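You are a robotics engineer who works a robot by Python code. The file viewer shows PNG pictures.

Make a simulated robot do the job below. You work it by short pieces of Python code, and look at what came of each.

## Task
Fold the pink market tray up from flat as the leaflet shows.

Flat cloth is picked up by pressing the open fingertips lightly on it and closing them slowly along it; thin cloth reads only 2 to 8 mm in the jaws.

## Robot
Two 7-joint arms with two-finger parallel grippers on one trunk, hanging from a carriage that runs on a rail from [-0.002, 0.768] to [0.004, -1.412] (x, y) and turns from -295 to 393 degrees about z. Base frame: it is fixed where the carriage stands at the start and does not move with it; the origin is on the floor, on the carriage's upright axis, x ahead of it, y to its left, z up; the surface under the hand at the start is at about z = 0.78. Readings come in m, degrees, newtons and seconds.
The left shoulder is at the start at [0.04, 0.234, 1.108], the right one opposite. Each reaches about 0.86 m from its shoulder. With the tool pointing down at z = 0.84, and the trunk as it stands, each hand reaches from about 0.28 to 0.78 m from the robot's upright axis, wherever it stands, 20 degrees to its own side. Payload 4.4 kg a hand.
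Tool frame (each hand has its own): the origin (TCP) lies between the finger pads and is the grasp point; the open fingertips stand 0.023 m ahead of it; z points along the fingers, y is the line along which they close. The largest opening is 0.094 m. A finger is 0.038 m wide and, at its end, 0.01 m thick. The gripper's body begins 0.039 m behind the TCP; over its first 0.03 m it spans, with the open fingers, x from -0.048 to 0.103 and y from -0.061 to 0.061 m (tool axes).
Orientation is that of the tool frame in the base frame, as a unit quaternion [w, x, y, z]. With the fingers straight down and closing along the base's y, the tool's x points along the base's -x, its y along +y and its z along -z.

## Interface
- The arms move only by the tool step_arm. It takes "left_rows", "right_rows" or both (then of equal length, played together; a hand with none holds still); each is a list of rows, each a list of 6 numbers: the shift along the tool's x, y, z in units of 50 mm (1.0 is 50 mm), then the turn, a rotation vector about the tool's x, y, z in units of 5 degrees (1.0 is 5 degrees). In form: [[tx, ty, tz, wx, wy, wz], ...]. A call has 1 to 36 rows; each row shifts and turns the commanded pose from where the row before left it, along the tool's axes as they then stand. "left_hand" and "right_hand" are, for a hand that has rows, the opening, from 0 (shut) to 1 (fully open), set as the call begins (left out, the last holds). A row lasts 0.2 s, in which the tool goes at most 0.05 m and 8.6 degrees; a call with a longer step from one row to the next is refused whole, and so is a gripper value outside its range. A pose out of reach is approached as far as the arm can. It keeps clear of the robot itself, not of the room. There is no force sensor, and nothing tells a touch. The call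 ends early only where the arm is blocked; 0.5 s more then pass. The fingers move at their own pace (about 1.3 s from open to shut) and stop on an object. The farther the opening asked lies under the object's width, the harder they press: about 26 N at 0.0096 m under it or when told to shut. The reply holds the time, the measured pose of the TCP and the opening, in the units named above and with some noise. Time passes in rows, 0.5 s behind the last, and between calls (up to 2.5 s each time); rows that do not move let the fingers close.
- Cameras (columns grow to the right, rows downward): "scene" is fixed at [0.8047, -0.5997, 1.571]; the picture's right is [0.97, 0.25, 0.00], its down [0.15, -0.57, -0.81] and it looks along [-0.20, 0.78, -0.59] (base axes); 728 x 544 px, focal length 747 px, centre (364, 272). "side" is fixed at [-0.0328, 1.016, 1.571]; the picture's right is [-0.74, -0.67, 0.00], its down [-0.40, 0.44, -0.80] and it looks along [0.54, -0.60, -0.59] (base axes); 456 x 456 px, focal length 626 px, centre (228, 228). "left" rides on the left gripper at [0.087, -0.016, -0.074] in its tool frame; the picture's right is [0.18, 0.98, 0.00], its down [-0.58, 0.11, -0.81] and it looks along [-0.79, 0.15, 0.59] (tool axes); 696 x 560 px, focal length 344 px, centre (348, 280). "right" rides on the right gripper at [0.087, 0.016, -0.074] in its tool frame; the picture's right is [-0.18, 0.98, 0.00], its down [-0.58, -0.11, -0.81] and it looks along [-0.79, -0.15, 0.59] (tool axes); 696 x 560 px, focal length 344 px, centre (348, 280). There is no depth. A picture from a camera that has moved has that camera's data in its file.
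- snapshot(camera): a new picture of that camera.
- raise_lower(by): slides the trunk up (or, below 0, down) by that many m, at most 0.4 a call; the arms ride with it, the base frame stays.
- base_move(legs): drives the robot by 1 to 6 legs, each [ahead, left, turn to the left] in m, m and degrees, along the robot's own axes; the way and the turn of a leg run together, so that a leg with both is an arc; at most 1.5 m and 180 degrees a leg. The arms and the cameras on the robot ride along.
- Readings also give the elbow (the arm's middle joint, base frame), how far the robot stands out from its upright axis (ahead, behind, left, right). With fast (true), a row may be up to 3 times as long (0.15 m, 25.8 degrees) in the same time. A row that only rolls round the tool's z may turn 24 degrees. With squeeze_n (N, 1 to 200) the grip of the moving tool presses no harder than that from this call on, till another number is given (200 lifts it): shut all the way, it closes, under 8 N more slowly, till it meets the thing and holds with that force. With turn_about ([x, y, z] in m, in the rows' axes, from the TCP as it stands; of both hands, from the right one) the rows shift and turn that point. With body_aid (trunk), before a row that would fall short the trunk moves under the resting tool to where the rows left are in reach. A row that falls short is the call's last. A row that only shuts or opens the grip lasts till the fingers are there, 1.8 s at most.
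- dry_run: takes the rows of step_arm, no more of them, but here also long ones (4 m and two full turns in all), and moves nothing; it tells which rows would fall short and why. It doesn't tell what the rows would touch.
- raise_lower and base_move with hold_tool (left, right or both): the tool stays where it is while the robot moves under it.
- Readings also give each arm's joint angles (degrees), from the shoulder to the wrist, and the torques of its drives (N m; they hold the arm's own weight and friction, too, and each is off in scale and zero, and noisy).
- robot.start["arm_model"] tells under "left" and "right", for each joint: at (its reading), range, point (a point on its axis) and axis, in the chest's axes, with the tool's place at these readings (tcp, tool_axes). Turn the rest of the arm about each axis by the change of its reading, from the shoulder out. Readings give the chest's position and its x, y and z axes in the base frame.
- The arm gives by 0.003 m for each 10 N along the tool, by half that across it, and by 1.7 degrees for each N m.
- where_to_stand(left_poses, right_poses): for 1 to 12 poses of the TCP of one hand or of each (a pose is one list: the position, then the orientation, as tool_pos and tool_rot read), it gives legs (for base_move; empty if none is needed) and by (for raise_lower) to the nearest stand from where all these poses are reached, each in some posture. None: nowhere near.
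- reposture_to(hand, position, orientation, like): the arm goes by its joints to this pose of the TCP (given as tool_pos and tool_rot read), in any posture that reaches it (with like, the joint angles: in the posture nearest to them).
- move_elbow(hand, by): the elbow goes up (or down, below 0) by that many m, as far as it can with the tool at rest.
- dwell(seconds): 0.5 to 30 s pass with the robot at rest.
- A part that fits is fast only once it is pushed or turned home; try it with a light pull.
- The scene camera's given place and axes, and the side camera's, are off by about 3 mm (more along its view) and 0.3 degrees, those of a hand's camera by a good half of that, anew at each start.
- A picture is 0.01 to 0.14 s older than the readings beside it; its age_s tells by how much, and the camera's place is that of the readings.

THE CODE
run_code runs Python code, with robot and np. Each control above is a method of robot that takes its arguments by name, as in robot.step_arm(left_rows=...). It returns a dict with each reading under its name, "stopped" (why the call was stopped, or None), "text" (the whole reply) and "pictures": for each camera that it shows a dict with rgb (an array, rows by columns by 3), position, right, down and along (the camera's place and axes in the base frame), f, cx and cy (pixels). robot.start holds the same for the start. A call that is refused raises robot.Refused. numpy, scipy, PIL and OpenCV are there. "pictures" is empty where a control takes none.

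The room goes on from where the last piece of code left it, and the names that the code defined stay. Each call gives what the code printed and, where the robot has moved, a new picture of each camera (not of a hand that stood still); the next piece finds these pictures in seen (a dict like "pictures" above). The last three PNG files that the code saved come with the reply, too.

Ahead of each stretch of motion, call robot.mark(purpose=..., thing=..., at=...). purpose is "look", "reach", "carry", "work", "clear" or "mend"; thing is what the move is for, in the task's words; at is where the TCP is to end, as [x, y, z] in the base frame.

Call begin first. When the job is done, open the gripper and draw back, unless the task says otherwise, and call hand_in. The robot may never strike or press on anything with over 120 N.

Request:
begin()

```text
The code runs in /workdir/runs/start0.
time: 0.0
left_tool_pos: [0.3911, 0.4574, 1.0487]
left_tool_rot: [0.0, -0.001, 1.0, 0.001]
left_gripper_width: 0.0941
left_joint angles: [-11.3, 107.0, 16.6, 115.5, 107.1, -87.1, 29.2]
left_joint torques: [7.07, 17.01, 10.46, -1.31, 0.05, 0.16, -0.09]
left_elbow: [0.0915, 0.5938, 1.2187]
right_tool_pos: [0.5134, 0.0669, 1.0809]
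right_tool_rot: [0.0, 0.001, 1.0, 0.001]
right_gripper_width: 0.0939
right_joint angles: [98.9, 5.0, -80.1, 80.2, -82.9, 101.9, -103.2]
right_joint torques: [21.28, 1.99, 7.84, 1.24, 0.02, 0.0, 0.02]
right_elbow: [0.4104, -0.235, 1.1722]
trunk travel left (down, up): [-0.325, 0.445]
robot x, y, heading: [0.0007, -0.0005, -0.0]
stands out: [0.562, 0.094, 0.669, 0.305]
chest position: [-0.0007, 0.0003, 1.1078]
chest axes: [[1.0, 0.0, 0.0], [0.0, 1.0, 0.0], [0.0, 0.0, 1.0]]
at 0 s; pictures: scene, right, left, side
```

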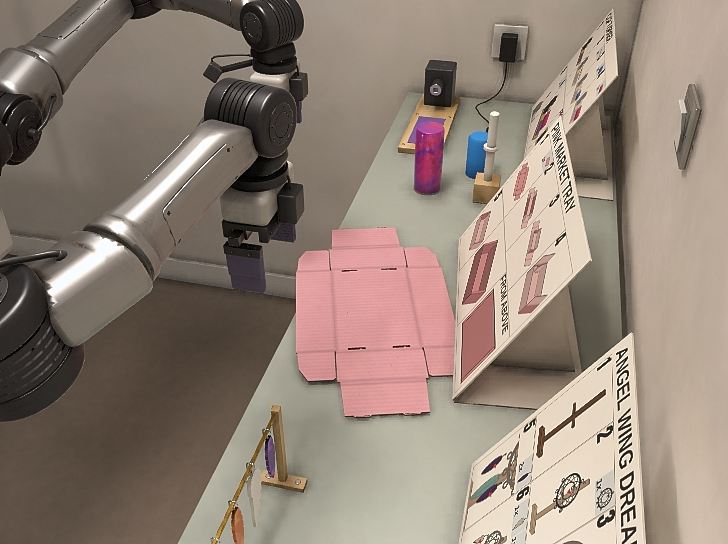

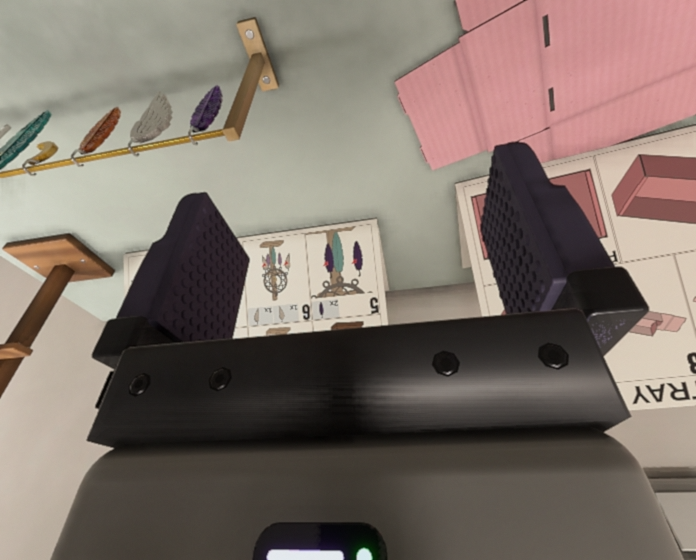

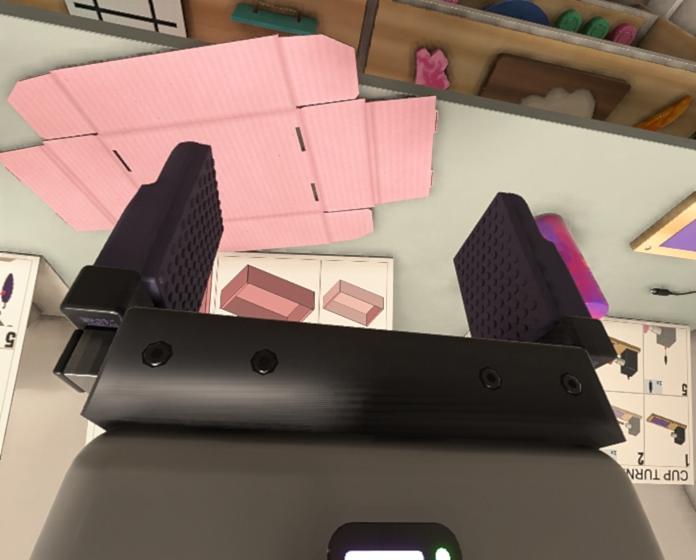

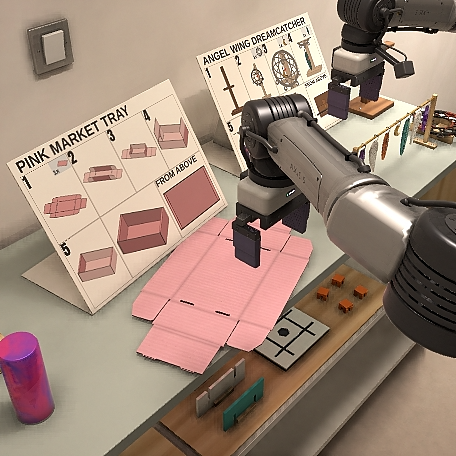

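```python
from PIL import Image
import cv2, os
print(os.getcwd())
print(robot.start.keys())
P=robot.start['pictures']
for k,v in P.items():
    print(k,{a:(b if a!='rgb' else b.shape) for a,b in v.items()})
    Image.fromarray(v['rgb']).save(f'st_{k}.png')
def crop(img,box,s,name):
    im=Image.fromarray(img).crop(box); im=im.resize((int(im.width*s),int(im.height*s)),Image.LANCZOS); im.save(name)
crop(P['side']['rgb'],(0,70,240,320),5,'a.png')
crop(P['scene']['rgb'],(280,200,480,430),5,'b.png')
crop(P['scene']['rgb'],(440,110,610,410),4,'c.png')
print(robot.start['arm_model'])
```

```text
/workdir/runs/start0
dict_keys(['stopped', 'text', 'time', 'left_tool_pos', 'left_tool_rot', 'left_gripper_width', 'left_joint angles', 'left_joint torques', 'left_elbow', 'right_tool_pos', 'right_tool_rot', 'right_gripper_width', 'right_joint angles', 'right_joint torques', 'right_elbow', 'trunk travel left (down, up)', 'robot x, y, heading', 'stands out', 'chest position', 'chest axes', 'pictures', 'arm_model'])
scene {'position': array([ 0.8047, -0.5997,  1.571 ]), 'right': array([0.9689, 0.2476, 0.    ]), 'down': array([ 0.1465, -0.5734, -0.806 ]), 'along': array([-0.1996,  0.7809, -0.5919]), 'f': 747.3, 'cx': 364.0, 'cy': 272.0, 'age_s': 0.047, 'rgb': (544, 728, 3)}
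right {'position': array([0.4266, 0.0824, 1.1547]), 'right': array([1.856e-01, 9.826e-01, 1.000e-04]), 'down': array([ 0.5816, -0.1099,  0.806 ]), 'along': array([ 0.7921, -0.1496, -0.5919]), 'f': 344.1, 'cx': 348.0, 'cy': 280.0, 'age_s': 0.035, 'rgb': (560, 696, 3)}
left {'position': array([0.3044, 0.4417, 1.124 ]), 'right': array([-1.869e-01,  9.824e-01, -9.000e-04]), 'down': array([0.581 , 0.1113, 0.8064]), 'along': array([ 0.7922,  0.1502, -0.5915]), 'f': 344.1, 'cx': 348.0, 'cy': 280.0, 'age_s': 0.031, 'rgb': (560, 696, 3)}
side {'position': array([-0.0328,  1.016 ,  1.571 ]), 'right': array([-0.743 , -0.6693,  0.    ]), 'down': array([-0.3981,  0.442 , -0.8038]), 'along': array([ 0.538 , -0.5973, -0.5949]), 'f': 626.4, 'cx': 228.0, 'cy': 228.0, 'age_s': 0.04, 'rgb': (456, 456, 3)}
{'left': {'at': [-11.32, 107.0, 16.64, 115.47, 107.07, -87.08, 29.24], 'range': [[-66.0, 170.0], [-23.0, 147.0], [-147.0, 147.0], [2.0, 144.0], [-164.0, 164.0], [-115.0, 115.0], [-172.0, 172.0]], 'point': [[0.04, 0.1614, 0.0], [0.04, 0.2343, 0.0], [0.0464, 0.3418, 0.0322], [0.0925, 0.5899, 0.1099], [0.1984, 0.565, 0.1138], [0.3914, 0.4573, 0.1026], [0.3914, 0.4573, 0.0476]], 'axis': [[0.0, -1.0, 0.0], [0.9806, 0.0, -0.1962], [-0.0574, -0.9563, -0.2866], [0.1009, 0.2801, -0.9547], [-0.872, 0.4868, 0.0507], [-0.4874, -0.8732, -0.0001], [-0.0003, 0.0, 1.0]], 'slides': [False, False, False, False, False, False, False], 'tcp': [0.3914, 0.4573, -0.0594], 'tool_axes': [[-1.0, -0.0012, -0.0003], [-0.0012, 1.0, 0.0], [0.0003, 0.0, -1.0]]}, 'right': {'at': [98.94, 5.0, -80.1, 80.18, -82.92, 101.9, -103.23], 'range': [[-66.0, 170.0], [-23.0, 147.0], [-147.0, 147.0], [2.0, 144.0], [-164.0, 164.0], [-115.0, 115.0], [-172.0, 172.0]], 'point': [[0.04, -0.1614, 0.0], [0.04, -0.2344, 0.0], [0.1506, -0.2441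, 0.0174], [0.4104, -0.2363, 0.0637], [0.4638, -0.1451, 0.0891], [0.5136, 0.0657, 0.1349], [0.5137, 0.0657, 0.0799]], 'axis': [[0.0, -1.0, 0.0], [0.1554, 0.0, -0.9878], [0.9841, -0.0872, 0.1548], [-0.1679, -0.1713, 0.9708], [0.2251, 0.9521, 0.2069], [-0.9731, 0.2302, -0.0007], [0.0008, 0.0005, -1.0]], 'slides': [False, False, False, False, False, False, False], 'tcp': [0.5138, 0.0658, -0.0271], 'tool_axes': [[-1.0, 0.0015, -0.0008], [0.0015, 1.0, 0.0005], [0.0008, 0.0005, -1.0]]}}
at 0 s; pictures: a.png, b.png, c.png
```

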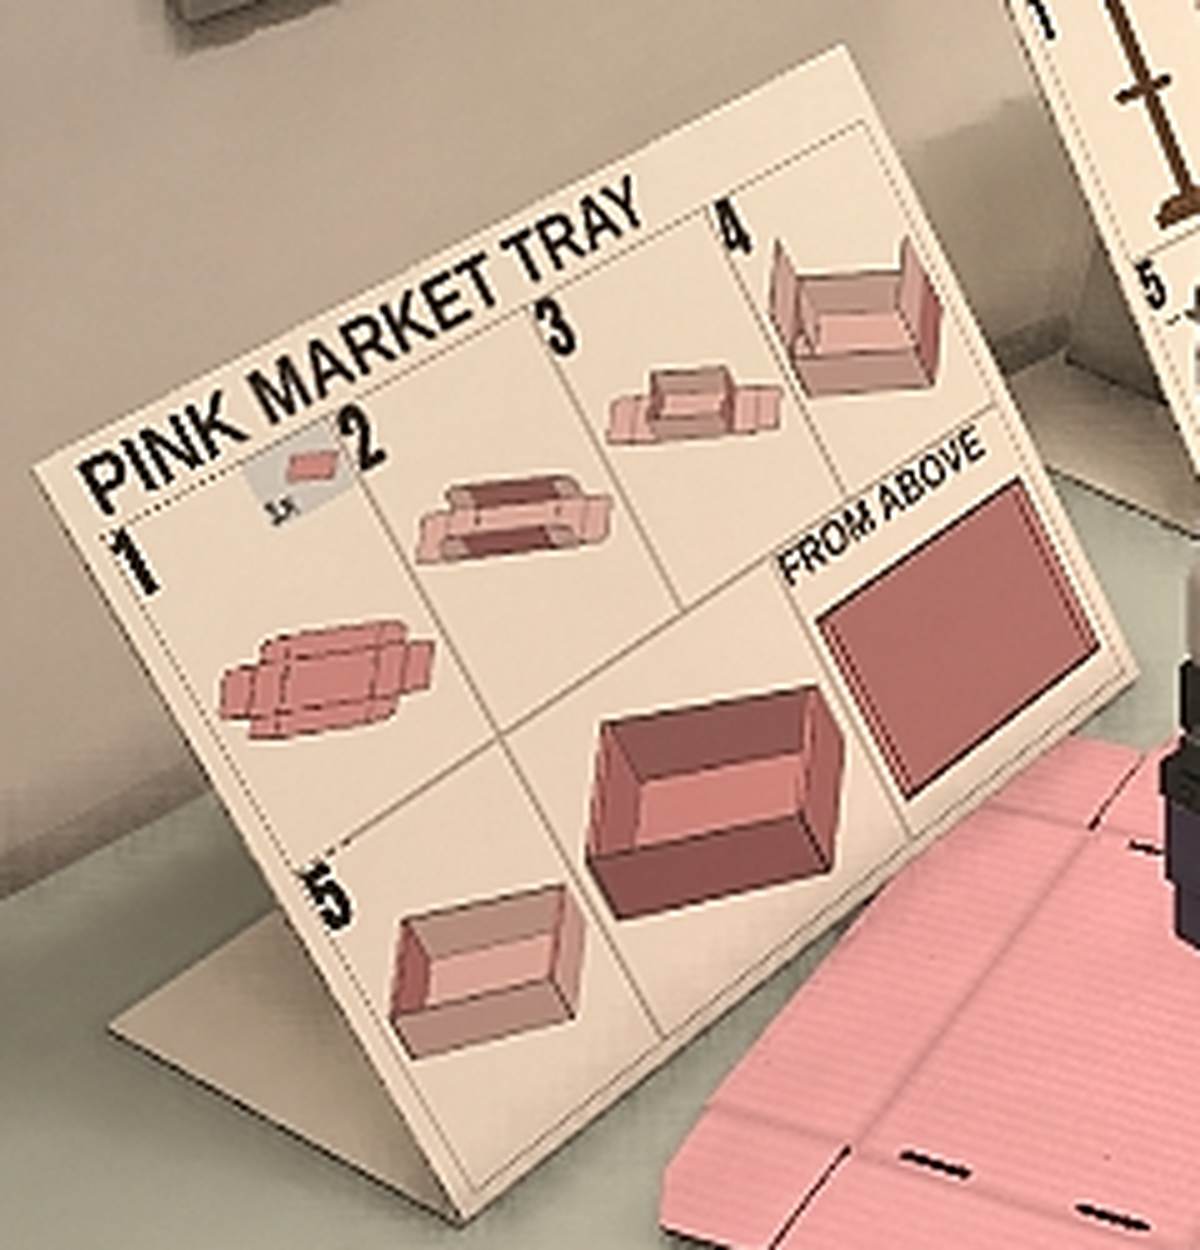

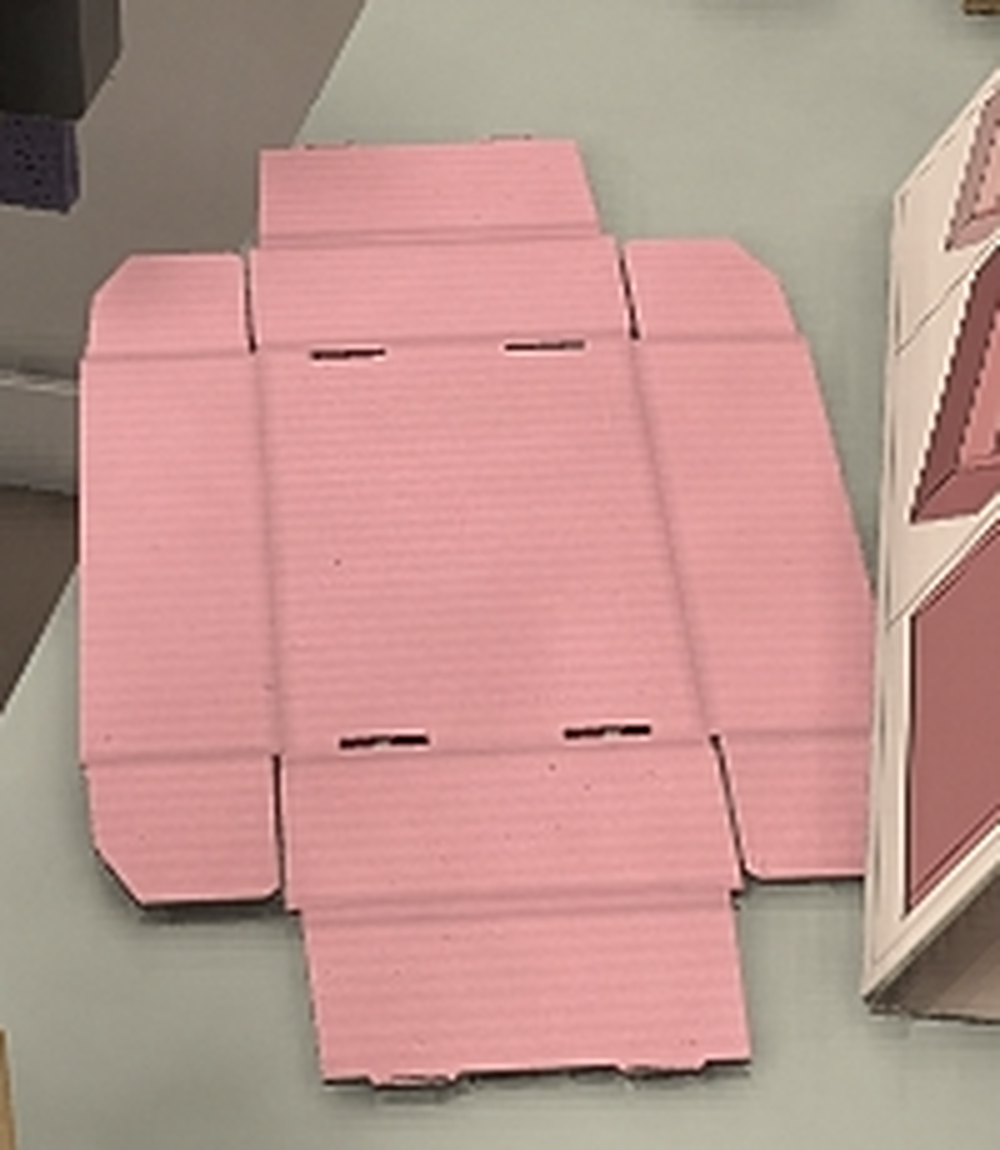

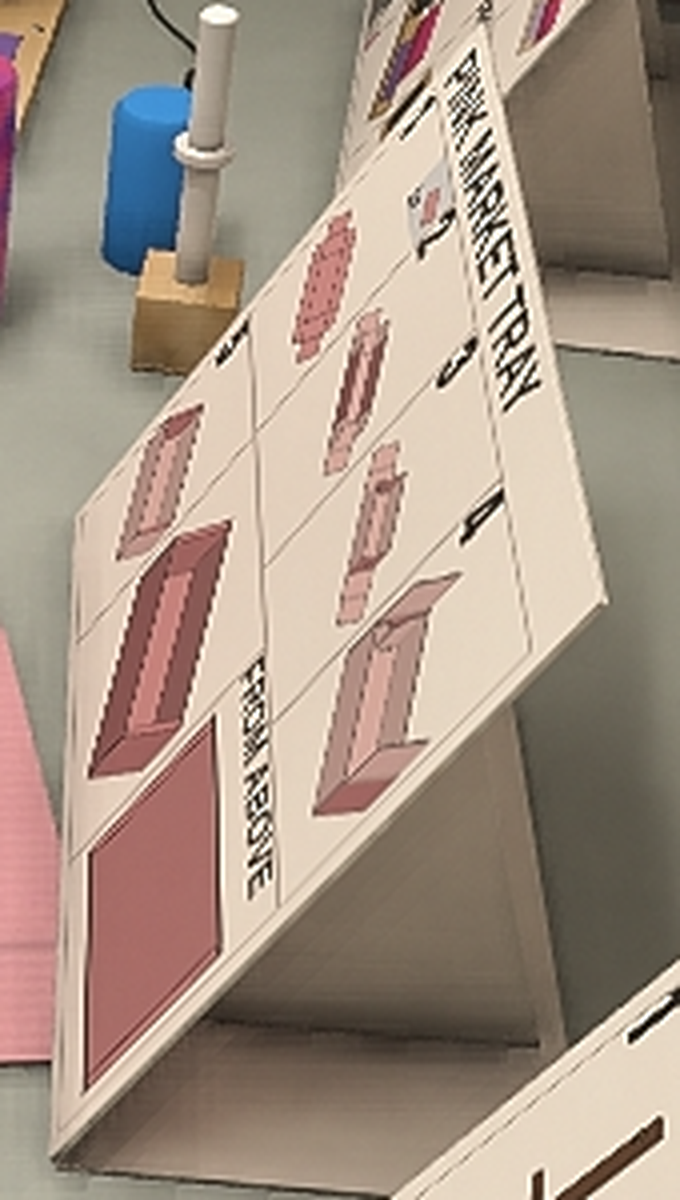

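```python
def ray(c,u,v):
    d=c['along']+c['right']*(u-c['cx'])/c['f']+c['down']*(v-c['cy'])/c['f']
    return np.array(c['position']),d/np.linalg.norm(d)
def onz(c,u,v,z):
    o,d=ray(c,u,v); return o+d*(z-o[2])/d[2]
def proj(c,p):
    q=np.asarray(p,float)-c['position']; z=q@c['along']
    return np.stack([c['cx']+c['f']*(q@c['right'])/z, c['cy']+c['f']*(q@c['down'])/z],-1)
def tri(obs):
    A=np.zeros((3,3));b=np.zeros(3)
    for c,u,v in obs:
        o,d=ray(c,u,v);M=np.eye(3)-np.outer(d,d);A+=M;b+=M@o
    p=np.linalg.solve(A,b)
    return p,[np.round(proj(c,p)-[u,v],1) for c,u,v in obs]
def ortho(c,z,x0,x1,y0,y1,res=0.0006,grid=0.05):
    # rows: x decreasing (far at top), cols: y decreasing (left at left)
    xs=np.arange(x1,x0,-res);ys=np.arange(y1,y0,-res)
    X,Y=np.meshgrid(xs,ys,indexing='ij')
    uv=proj(c,np.stack([X,Y,np.full_like(X,z)],-1)).astype(np.float32)-0.5
    im=cv2.remap(np.ascontiguousarray(c['rgb']),uv[...,0],uv[...,1],cv2.INTER_CUBIC)
    if grid:
        ov=im.copy()
        for x in np.arange(np.ceil(x0/grid)*grid,x1,grid):
            r=int(round((x1-x)/res));cv2.line(ov,(0,r),(im.shape[1],r),(0,0,255),1);cv2.putText(im,f'{x:.2f}',(2,r-2),0,0.4,(255,255,0),1);cv2.putText(ov,f'{x:.2f}',(2,r-2),0,0.4,(255,255,0),1)
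        for y in np.arange(np.ceil(y0/grid)*grid,y1,grid):
            r=int(round((y1-y)/res));cv2.line(ov,(r,0),(r,im.shape[0]),(0,0,255),1);cv2.putText(im,f'{y:.2f}',(r+2,12),0,0.4,(255,255,0),1);cv2.putText(ov,f'{y:.2f}',(r+2,12),0,0.4,(255,255,0),1)
        im=cv2.addWeighted(im,0.7,ov,0.3,0)
    return im
for k,n in (('scene','a'),('side','b'),('left','c')):
    Image.fromarray(ortho(P[k],0.783,0.28,0.85,-0.05,0.75,0.0007)).save(n+'.png')
```

```text
at 0 s; pictures: a.png, b.png, c.png
```

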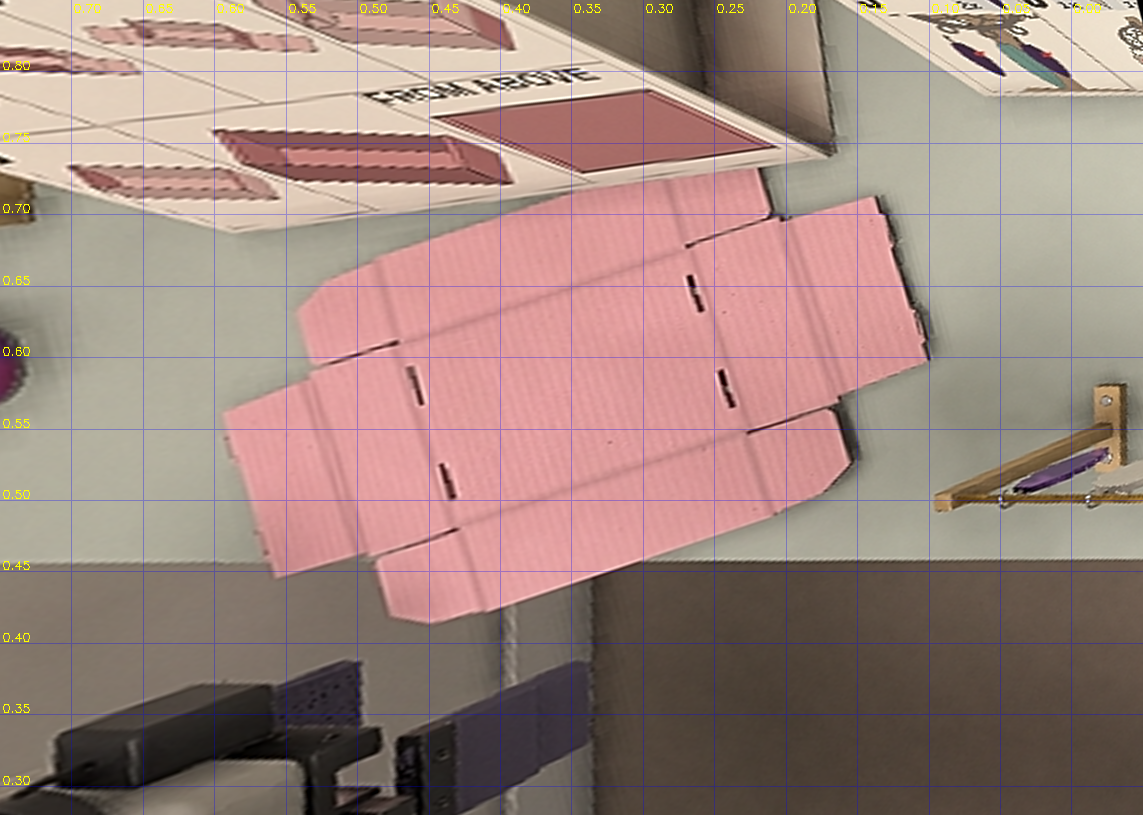

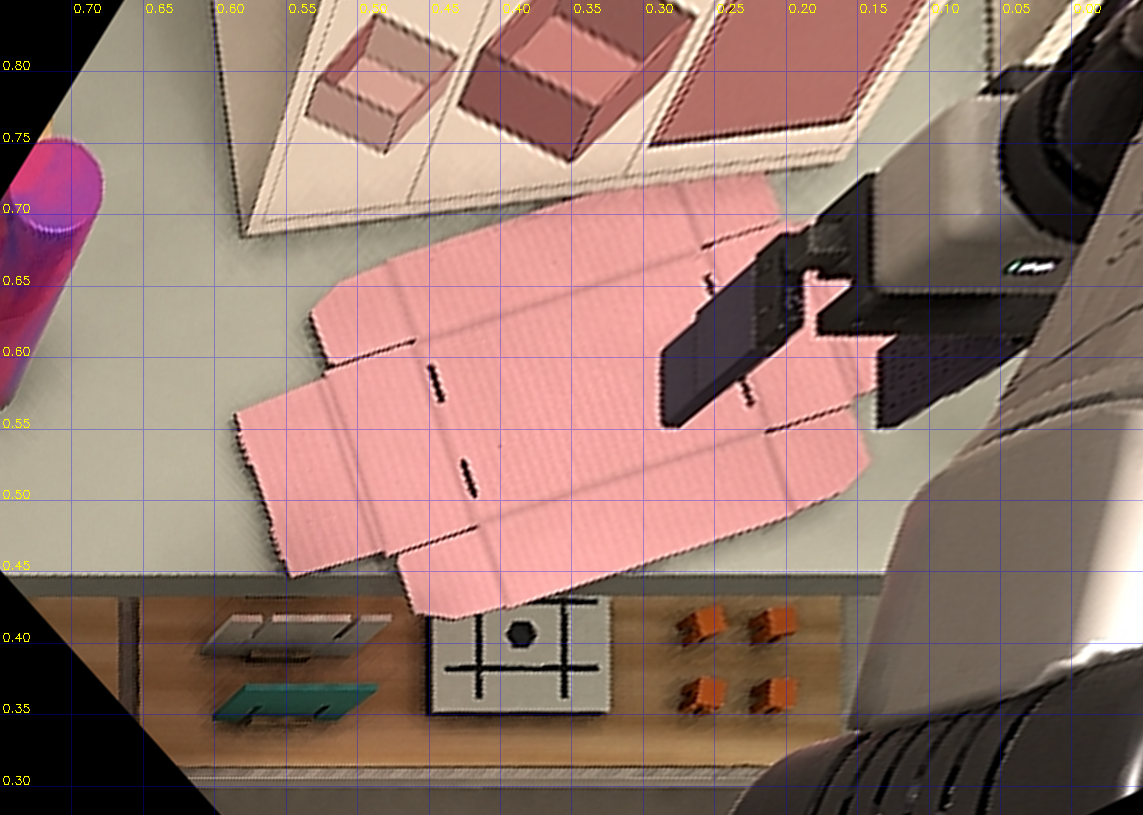

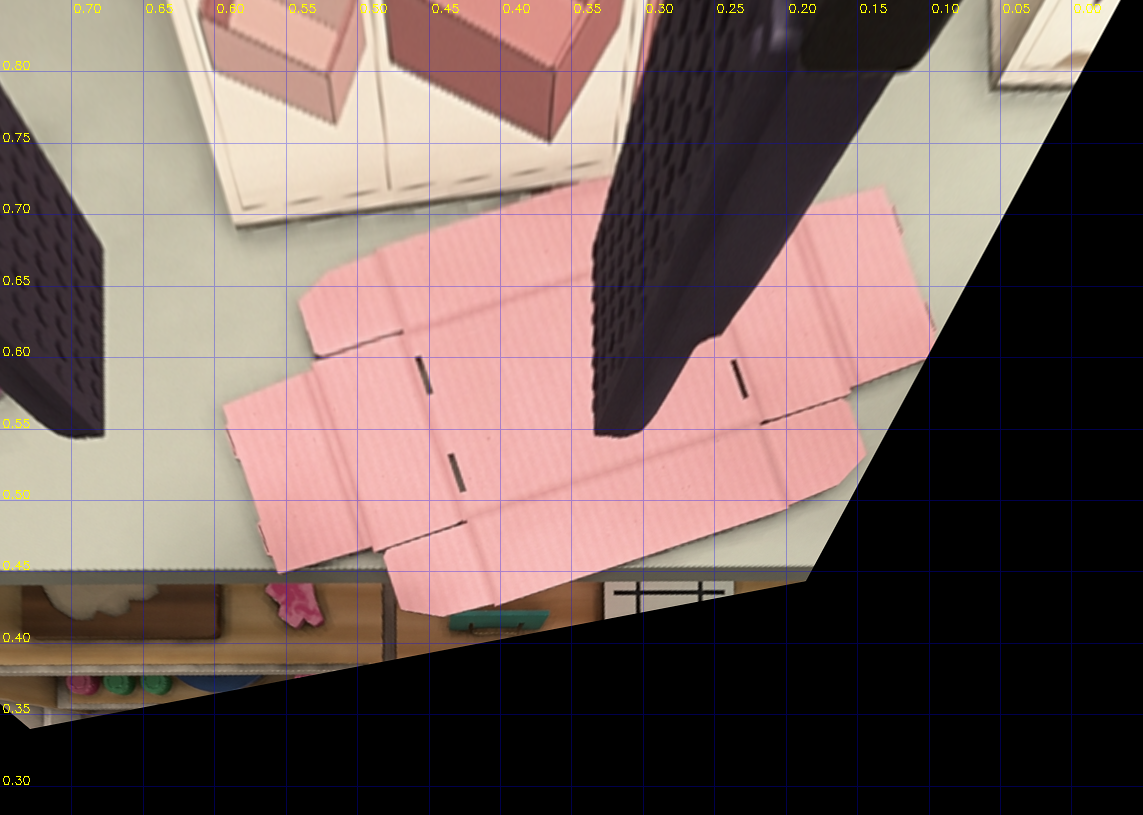

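```python
def avg(cam,n=6):
    ims=[]
    for i in range(n):
        r=robot.snapshot(camera=cam); c=r['pictures'][cam]; ims.append(c['rgb'].astype(float))
    c=dict(c); c['rgb']=np.clip(np.mean(ims,0),0,255).astype(np.uint8); return c
A0={k:avg(k,4) for k in ('scene','side','left','right')}
def cropg(c,box,s,name,step=10,pts=None,lines=None):
    im=Image.fromarray(c['rgb']).crop(box); im=np.array(im.resize((int(im.width*s),int(im.height*s)),Image.BICUBIC))
    if step:
        for u in range(int(np.ceil(box[0]/step)*step),box[2],step):
            x=int((u-box[0])*s); cv2.line(im,(x,0),(x,8),(0,0,255),1); cv2.putText(im,str(u),(x+1,18),0,0.35,(0,0,255),1)
        for v in range(int(np.ceil(box[1]/step)*step),box[3],step):
            y=int((v-box[1])*s); cv2.line(im,(0,y),(8,y),(0,0,255),1); cv2.putText(im,str(v),(10,y+4),0,0.35,(0,0,255),1)
    if lines is not None:
        for L in lines:
            uv=(proj(c,np.array(L))-box[:2])*s
            cv2.polylines(im,[np.round(uv*16).astype(np.int32)],False,(0,160,0),1,cv2.LINE_AA,4)
    if pts is not None:
        for p in pts:
            uv=(proj(c,np.array(p))-box[:2])*s
            cv2.circle(im,tuple(int(a) for a in uv),3,(0,0,255),1)
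    Image.fromarray(im).save(name)
cropg(A0['side'],(125,210,325,385),6,'a.png')
cropg(A0['left'],(0,20,450,260),3,'b.png',20)
cropg(A0['right'],(380,0,696,220),4,'c.png',20)
```

```text
at 6 s; pictures: a.png, b.png, c.png
```

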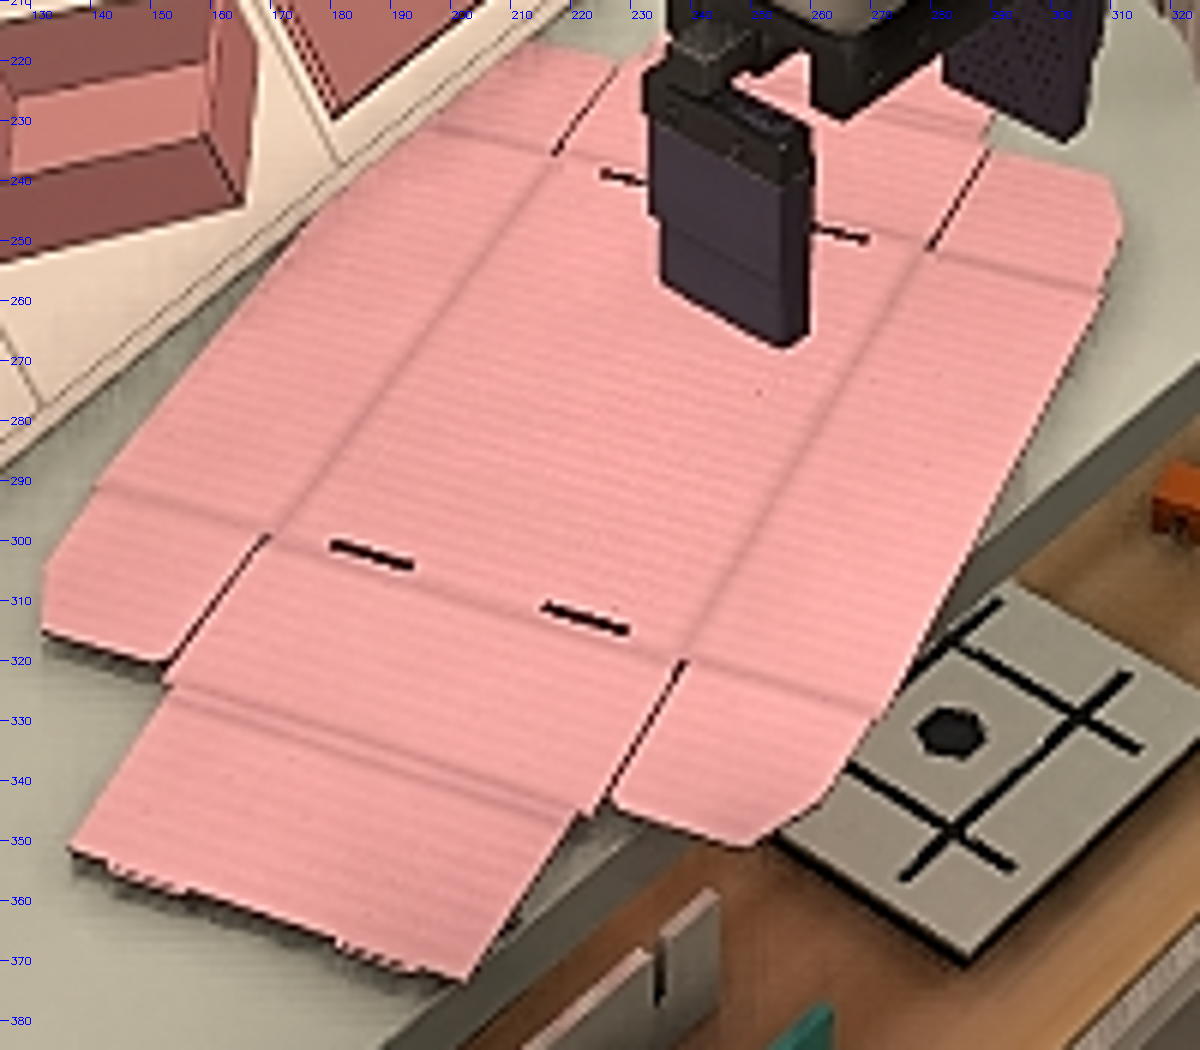

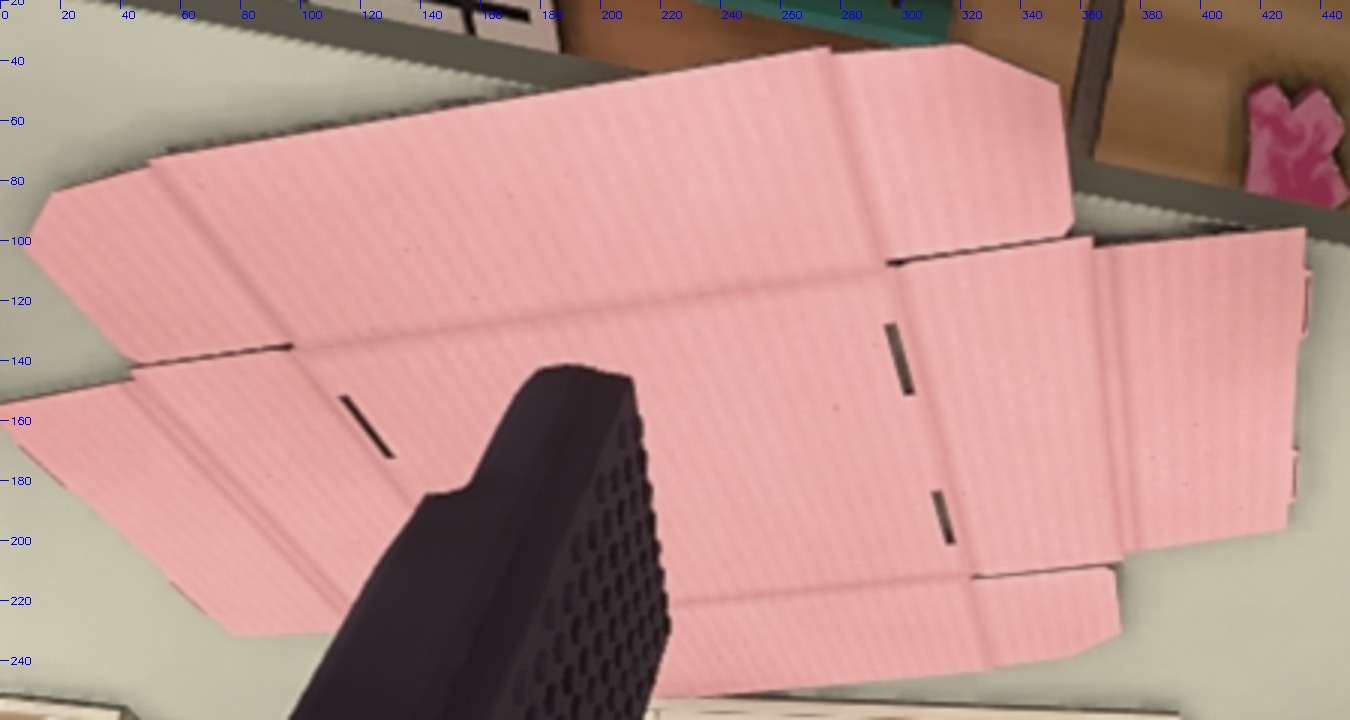

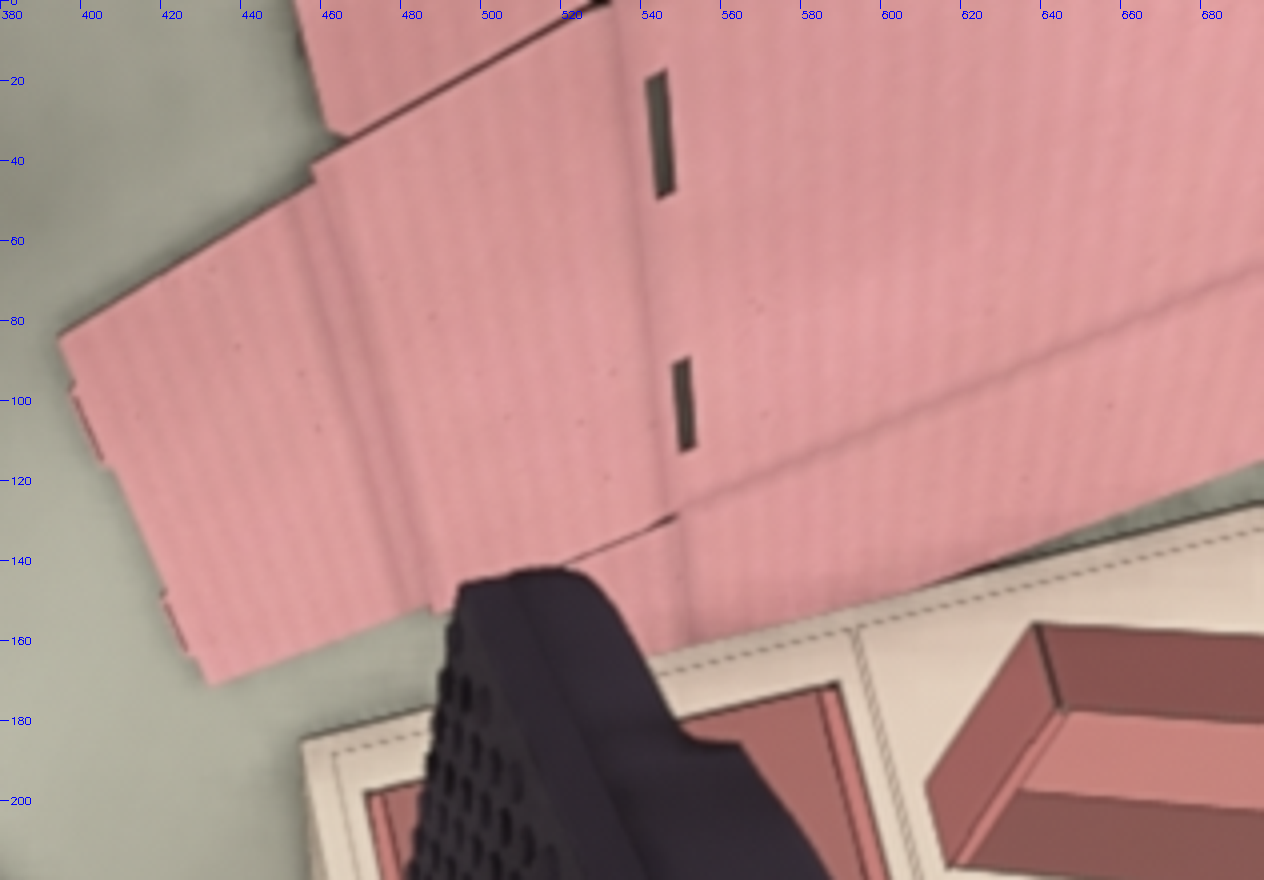

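```python
from scipy.optimize import least_squares
from scipy.spatial.transform import Rotation as Rot
np.set_printoptions(precision=4,suppress=True,linewidth=150)
S=lambda u,v:('scene',280+u/5,200+v/5)
D=lambda u,v:('side',125+u/6,210+v/6)
Lc=lambda u,v:('left',u/3,20+v/3)
Rc=lambda u,v:('right',380+u/4,v/4)
obs={
'sNL':[S(348,354.5),D(585.5,618.5),Lc(899.5,358.5)],
'sFL':[S(544.5,345.5),D(372,555),Lc(944,517.5)],
'sNR':[S(384.5,741),Lc(367,427),Rc(661,134)],
'sFR':[S(608,733),Rc(684.5,405)],
'iNL':[S(260,151),D(467,981),Lc(1305,227)],
'iFL':[S(576,141),D(68,848),Lc(1287,528)],
'iNR':[S(324,1078),Rc(58,339)],
'iFR':[S(749,1059),Lc(235,636),Rc(211,685)],
'cNL':[S(254,352),D(685,660),Lc(887,264)],
'cFL':[S(636,339),D(268,535),Lc(971,577)],
'cNR':[S(276,755),D(930,250),Lc(293,346),Rc(610,0)],
'cFR':[S(715,735),D(554,155),Rc(678,515)],
'wNL':[S(80,358),D(880,720),Lc(830,47)],
'wNR':[S(82,766),D(1104,294),Lc(149,159)],
'wFL':[S(806,338),D(94,487),Lc(993,668)],
'eNL1':[S(92,298),D(822,803),Lc(963,44)],
'eNL2':[S(130,256),D(748,847),Lc(1059,85)],
'eNR1':[S(93,846),D(1124,222),Lc(52,192)],
'eNR2':[S(141,903),D(1110,177),Lc(27,240)],
'eFL1':[S(779,275),D(44,568),Lc(1072,657)],
'eFL2':[S(736,240),D(41,630),Lc(1121,632)],
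}
names=list(obs);cams=['scene','side','left','right']
def adj(c,p):
    c=dict(c);R=Rot.from_rotvec(p[3:]).as_matrix()
    c['position']=np.array(c['position'])+p[:3]
    for k in('right','down','along'):c[k]=R@np.array(c[k])
    return c
X0=np.array([tri([(A0[k],u,v) for k,u,v in obs[n]])[0] for n in names])
def res(x):
    cp=x[:24].reshape(4,6);X=x[24:].reshape(-1,3);cs={k:adj(A0[k],cp[i]) for i,k in enumerate(cams)}
    r=[]
    for n,p in zip(names,X):
        for k,u,v in obs[n]: r+=list((proj(cs[k],p)-[u,v])/0.4)
    for i,k in enumerate(cams):
        s=1 if i<2 else 0.6
        r+=list(cp[i,:3]/(0.003*s))+list(cp[i,3:]/(np.radians(0.3)*s))
    return np.array(r)
sol=least_squares(res,np.r_[np.zeros(24),X0.ravel()],loss='soft_l1')
CP=sol.x[:24].reshape(4,6);X=sol.x[24:].reshape(-1,3);print(CP,np.sqrt(np.mean(sol.fun**2)))
PT=dict(zip(names,X))
c0=np.mean([PT[n] for n in('sNL','sFL','sNR','sFR')],0)
eu=(PT['sNL']+PT['sFL']-PT['sNR']-PT['sFR']);eu[2]=0;eu/=np.linalg.norm(eu);ev=np.array([eu[1],-eu[0],0])
print(c0,eu,np.degrees(np.arctan2(eu[1],eu[0])))
for n in names: print(n,PT[n],'  local v,u,z',np.round(1000*np.array([(PT[n]-c0)@ev,(PT[n]-c0)@eu,(PT[n]-c0)[2]]),1))
```

```text
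[[ 0.0001  0.0001 -0.0002  0.002  -0.0019  0.0034]
 [ 0.      0.0008  0.0001  0.0014 -0.0024  0.0015]
 [ 0.0002 -0.0008 -0.0012 -0.0002  0.0022 -0.0006]
 [-0.0002  0.0004  0.0012  0.0004 -0.0002 -0.0007]] 0.6168338611942632
[0.5789 0.3445 0.7899] [-0.3186  0.9479  0.    ] 108.57574296998692
sNL [0.5135 0.429  0.7905]   local v,u,z [-35.1 100.9   0.6]
sFL [0.5798 0.4519 0.7906]   local v,u,z [ 35.1 101.5   0.8]
sNR [0.5776 0.237  0.7901]   local v,u,z [ -35.4 -101.5    0.2]
sFR [0.6446 0.2602 0.7883]   local v,u,z [  35.4 -100.9   -1.6]
iNL [0.4451 0.5509 0.7893]   local v,u,z [-61.1 238.2  -0.5]
iFL [0.5606 0.5903 0.7885]   local v,u,z [ 60.9 238.8  -1.4]
iNR [0.5976 0.0989 0.7875]   local v,u,z [ -60.5 -238.7   -2.4]
iFR [0.7119 0.138  0.7866]   local v,u,z [  60.3 -238.1   -3.3]
cNL [0.4808 0.4224 0.7905]   local v,u,z [-68.1 105.    0.6]
cFL [0.6103 0.4665 0.7896]   local v,u,z [ 68.6 105.6  -0.3]
cNR [0.5497 0.2207 0.788 ]   local v,u,z [ -67.1 -108.1   -1.9]
cFR [0.6771 0.2671 0.7884]   local v,u,z [  68.5 -104.7   -1.5]
wNL [0.4231 0.403  0.7908]   local v,u,z [-129.1  105.1    0.9]
wNR [0.491  0.2027 0.7893]   local v,u,z [-128.5 -106.4   -0.6]
wFL [0.6684 0.4851 0.787 ]   local v,u,z [129.6 104.7  -2.9]
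eNL1 [0.4154 0.439  0.7909]   local v,u,z [-124.9  141.6    1. ]
eNL2 [0.42   0.4667 0.7918]   local v,u,z [-111.7  166.5    1.9]
eNR1 [0.5065 0.1694 0.7902]   local v,u,z [-124.4 -142.9    0.4]
eNR2 [0.526  0.1513 0.7882]   local v,u,z [-111.7 -166.3   -1.7]
eFL1 [0.6521 0.52   0.7882]   local v,u,z [125.3 143.   -1.7]
eFL2 [0.6323 0.5385 0.788 ]   local v,u,z [112.4 166.9  -1.9]
at 6 s; pictures: none, as the robot has not moved
```

```python
CA={k:adj(A0[k],CP[i]) for i,k in enumerate(cams)}
def q2R(q): return Rot.from_quat([q[1],q[2],q[3],q[0]]).as_matrix()
def R2q(R):
    q=Rot.from_matrix(R).as_quat(); return [float(q[3]),float(q[0]),float(q[1]),float(q[2])]
def boxlines(lo,hi,R=np.eye(3),p=np.zeros(3)):
    import itertools
    V=np.array(list(itertools.product(*zip(lo,hi))));L=[]
    for i in range(8):
        for j in range(i):
            if bin(i^j).count('1')==1:L.append([p+R@V[i],p+R@V[j]])
    return L
st=robot.start
def glines(p,R,w):
    return boxlines([-.019,w/2,-.039],[.019,w/2+.01,.023],R,p)+boxlines([-.019,-w/2-.01,-.039],[.019,-w/2,.023],R,p)+boxlines([-.048,-.061,-.069],[.103,.061,-.039],R,p)
GL=glines(np.array(st['right_tool_pos']),q2R(st['right_tool_rot']),.094)+glines(np.array(st['left_tool_pos']),q2R(st['left_tool_rot']),.094)
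cropg(CA['scene'],(170,0,340,300),4,'a.png',20,lines=GL)
cropg(CA['side'],(210,0,456,280),4,'b.png',20,lines=GL)
def plane(c,o,a,b,ra,rb,res=0.0003,grid=0.02):
    A=np.arange(ra[0],ra[1],res);B=np.arange(rb[1],rb[0],-res)
    BB,AA=np.meshgrid(B,A,indexing='ij')
    uv=proj(c,o+AA[...,None]*a+BB[...,None]*b).astype(np.float32)-0.5
    im=cv2.remap(np.ascontiguousarray(c['rgb']),uv[...,0],uv[...,1],cv2.INTER_CUBIC)
    for x in np.arange(np.ceil(ra[0]/grid)*grid,ra[1],grid):
        r=int(round((x-ra[0])/res));cv2.line(im,(r,0),(r,10),(0,0,255),1);cv2.putText(im,f'{x*1000:.0f}',(r+2,20),0,0.4,(0,0,255),1)
    for y in np.arange(np.ceil(rb[0]/grid)*grid,rb[1],grid):
        r=int(round((rb[1]-y)/res));cv2.line(im,(0,r),(10,r),(0,0,255),1);cv2.putText(im,f'{y*1000:.0f}',(12,r+4),0,0.4,(0,0,255),1)
    return im
im1=plane(CA['left'],c0,eu,ev,(0.06,0.26),(-0.14,0.14));im2=plane(CA['right'],c0-[0,0,.001],-eu,ev,(0.06,0.26),(-0.14,0.14))
Image.fromarray(np.hstack([im1,im2])).save('c.png')
```

```text
at 6 s; pictures: a.png, b.png, c.png
```

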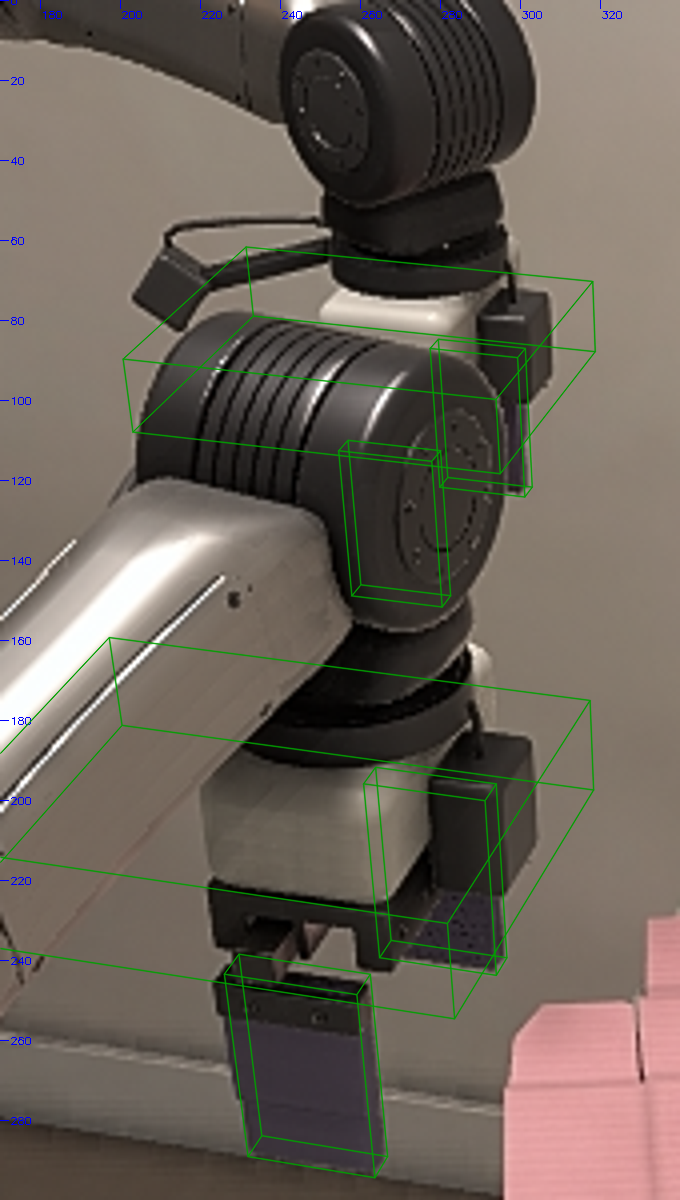

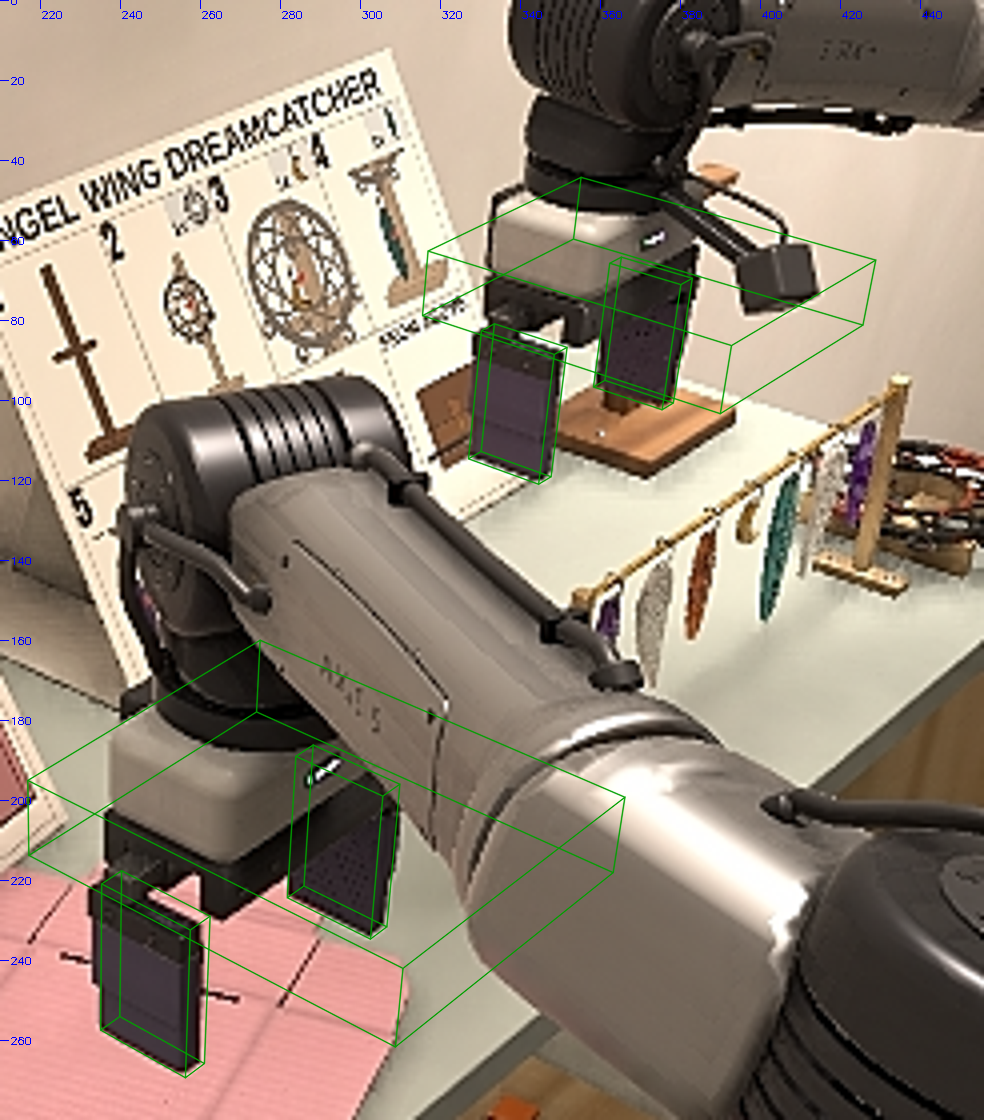

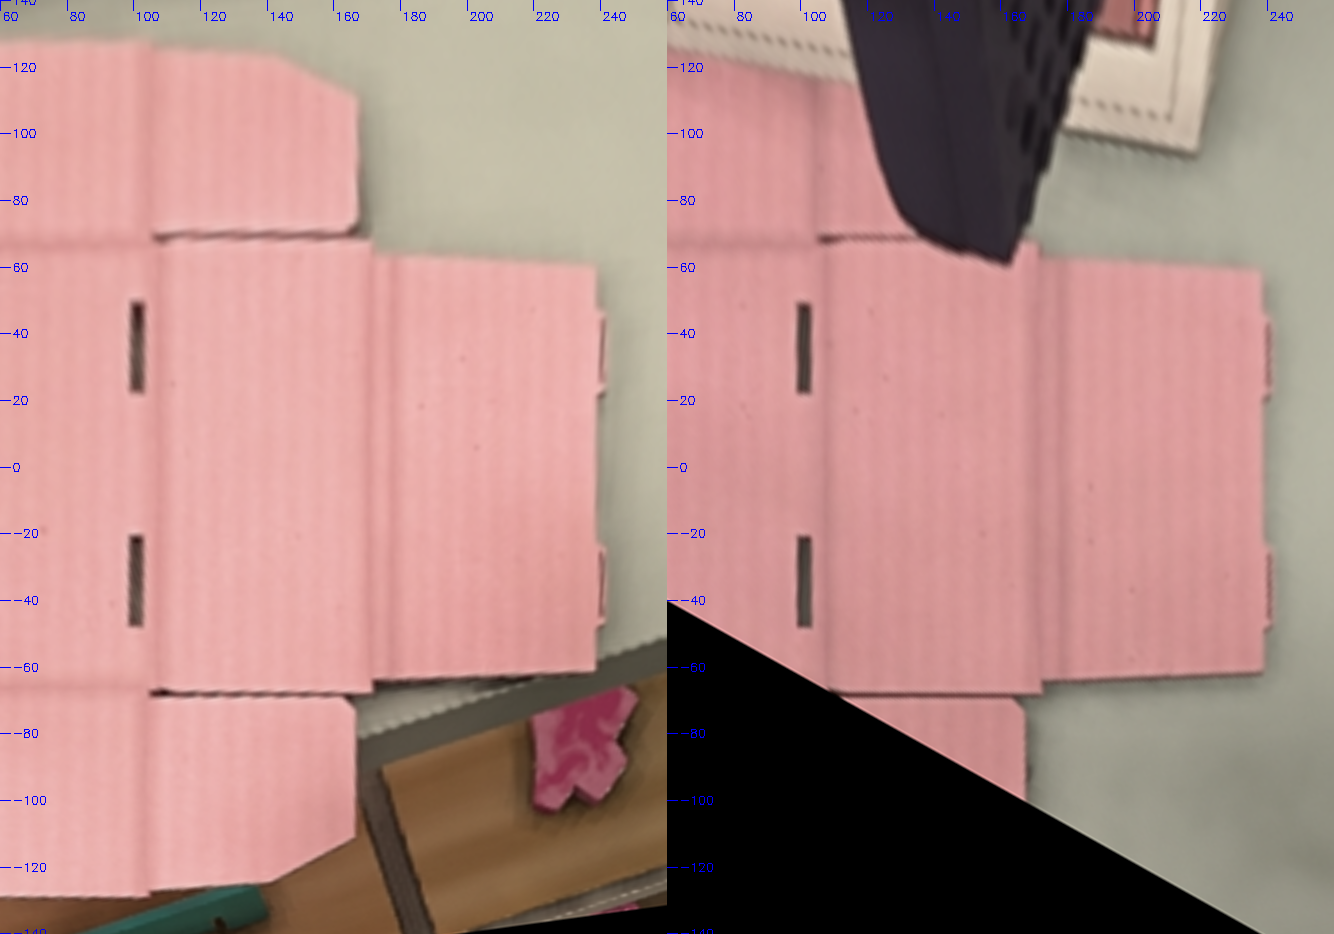

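```python
def T(*o): 
    p,e=tri([(CA[k],u,v) for k,u,v in o]); return p,e
print('leaflet BL',T(('side',460/5,70+1218/5),('scene',440+76/4,110+517/4),('left',393,257.5)))
print('leaflet BR',T(('side',1138/5,70+672/5),('scene',440+53/4,110+1160/4),('right',455.3,185)))
print('leaflet TL',T(('side',33/5,70+468/5),('scene',440+484/4,110+22/4)))
print('leaflet TR',T(('side',845/5,70+44/5),('scene',440+607/4,110+600/4)))
print('rack top',T(('scene',275.5,407),('right',232,135),('side',210+583/4,597/4)))
print('tumbler top',T(('scene',430,128),('side',19,347)))
for z in (0.785,0.787):
    print(z,[onz(CA['scene'],u,v,z) for u,v in((280+368/5,200),(280+296/5,200+146/5),(280+75/5,200+572/5),(280,200+712/5))])
    print(z,[onz(CA['side'],u,v,z) for u,v in((125+383/6,385),(125+605/6,210+838/6),(125+975/6,210+545/6),(325,210+361/6))])
    print(z,[onz(CA['left'],u,v,z) for u,v in((0,20+30/3),(470/3,20+92/3),(1078/3,20+197/3),(450,20+243/3))])
print('shelf item',T(('side',125+965/6,210+968/6),('left',558/3,20+52/3)))
for k,n in (('scene','a'),('left','b')):
    Image.fromarray(ortho(CA[k],0.7865,0.38,0.62,-0.05,0.75,0.0006,0.05)).save(n+'.png')
```

```text
leaflet BL (array([0.6857, 0.5829, 0.7873]), [array([0.8, 0.6]), array([0.1, 0.4]), array([0.4, 1.3])])
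leaflet BR (array([0.7396, 0.1673, 0.7873]), [array([-0.3,  0.1]), array([-0.7,  0.1]), array([-0.2,  0.6])])
leaflet TL (array([0.8327, 0.6022, 1.0473]), [array([-0.1, -0.1]), array([-0.2,  0.2])])
leaflet TR (array([0.8868, 0.1857, 1.0471]), [array([-0.4, -0.4]), array([-0.9,  0.7])])
rack top (array([ 0.549 , -0.0266,  0.9185]), [array([-0.5,  0.7]), array([ 1.2, -1.3]), array([-0.2, -0.7])])
tumbler top (array([0.5886, 0.7659, 0.9206]), [array([-0.1,  0.1]), array([-0.1, -0.1])])
0.785 [array([0.4539, 0.6764, 0.785 ]), array([0.4558, 0.5632, 0.785 ]), array([0.4567, 0.2962, 0.785 ]), array([0.4562, 0.2244, 0.785 ])]
0.785 [array([0.4485, 0.5794, 0.785 ]), array([0.4551, 0.4854, 0.785 ]), array([0.4512, 0.3224, 0.785 ]), array([0.4502, 0.2056, 0.785 ])]
0.785 [array([0.4641, 0.1756, 0.785 ]), array([0.456 , 0.3001, 0.785 ]), array([0.4515, 0.4793, 0.785 ]), array([0.4489, 0.5687, 0.785 ])]
0.787 [array([0.4548, 0.6731, 0.787 ]), array([0.4566, 0.5603, 0.787 ]), array([0.4576, 0.294 , 0.787 ]), array([0.4571, 0.2223, 0.787 ])]
0.787 [array([0.4473, 0.5805, 0.787 ]), array([0.4538, 0.4868, 0.787 ]), array([0.45  , 0.3242, 0.787 ]), array([0.4489, 0.2077, 0.787 ])]
0.787 [array([0.4631, 0.1771, 0.787 ]), array([0.4551, 0.3009, 0.787 ]), array([0.4506, 0.4791, 0.787 ]), array([0.4481, 0.5679, 0.787 ])]
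shelf item (array([0.5517, 0.2067, 0.4373]), [array([-10. ,  -6.6]), array([ -5.2, -20.5])])
at 6 s; pictures: a.png, b.png
```

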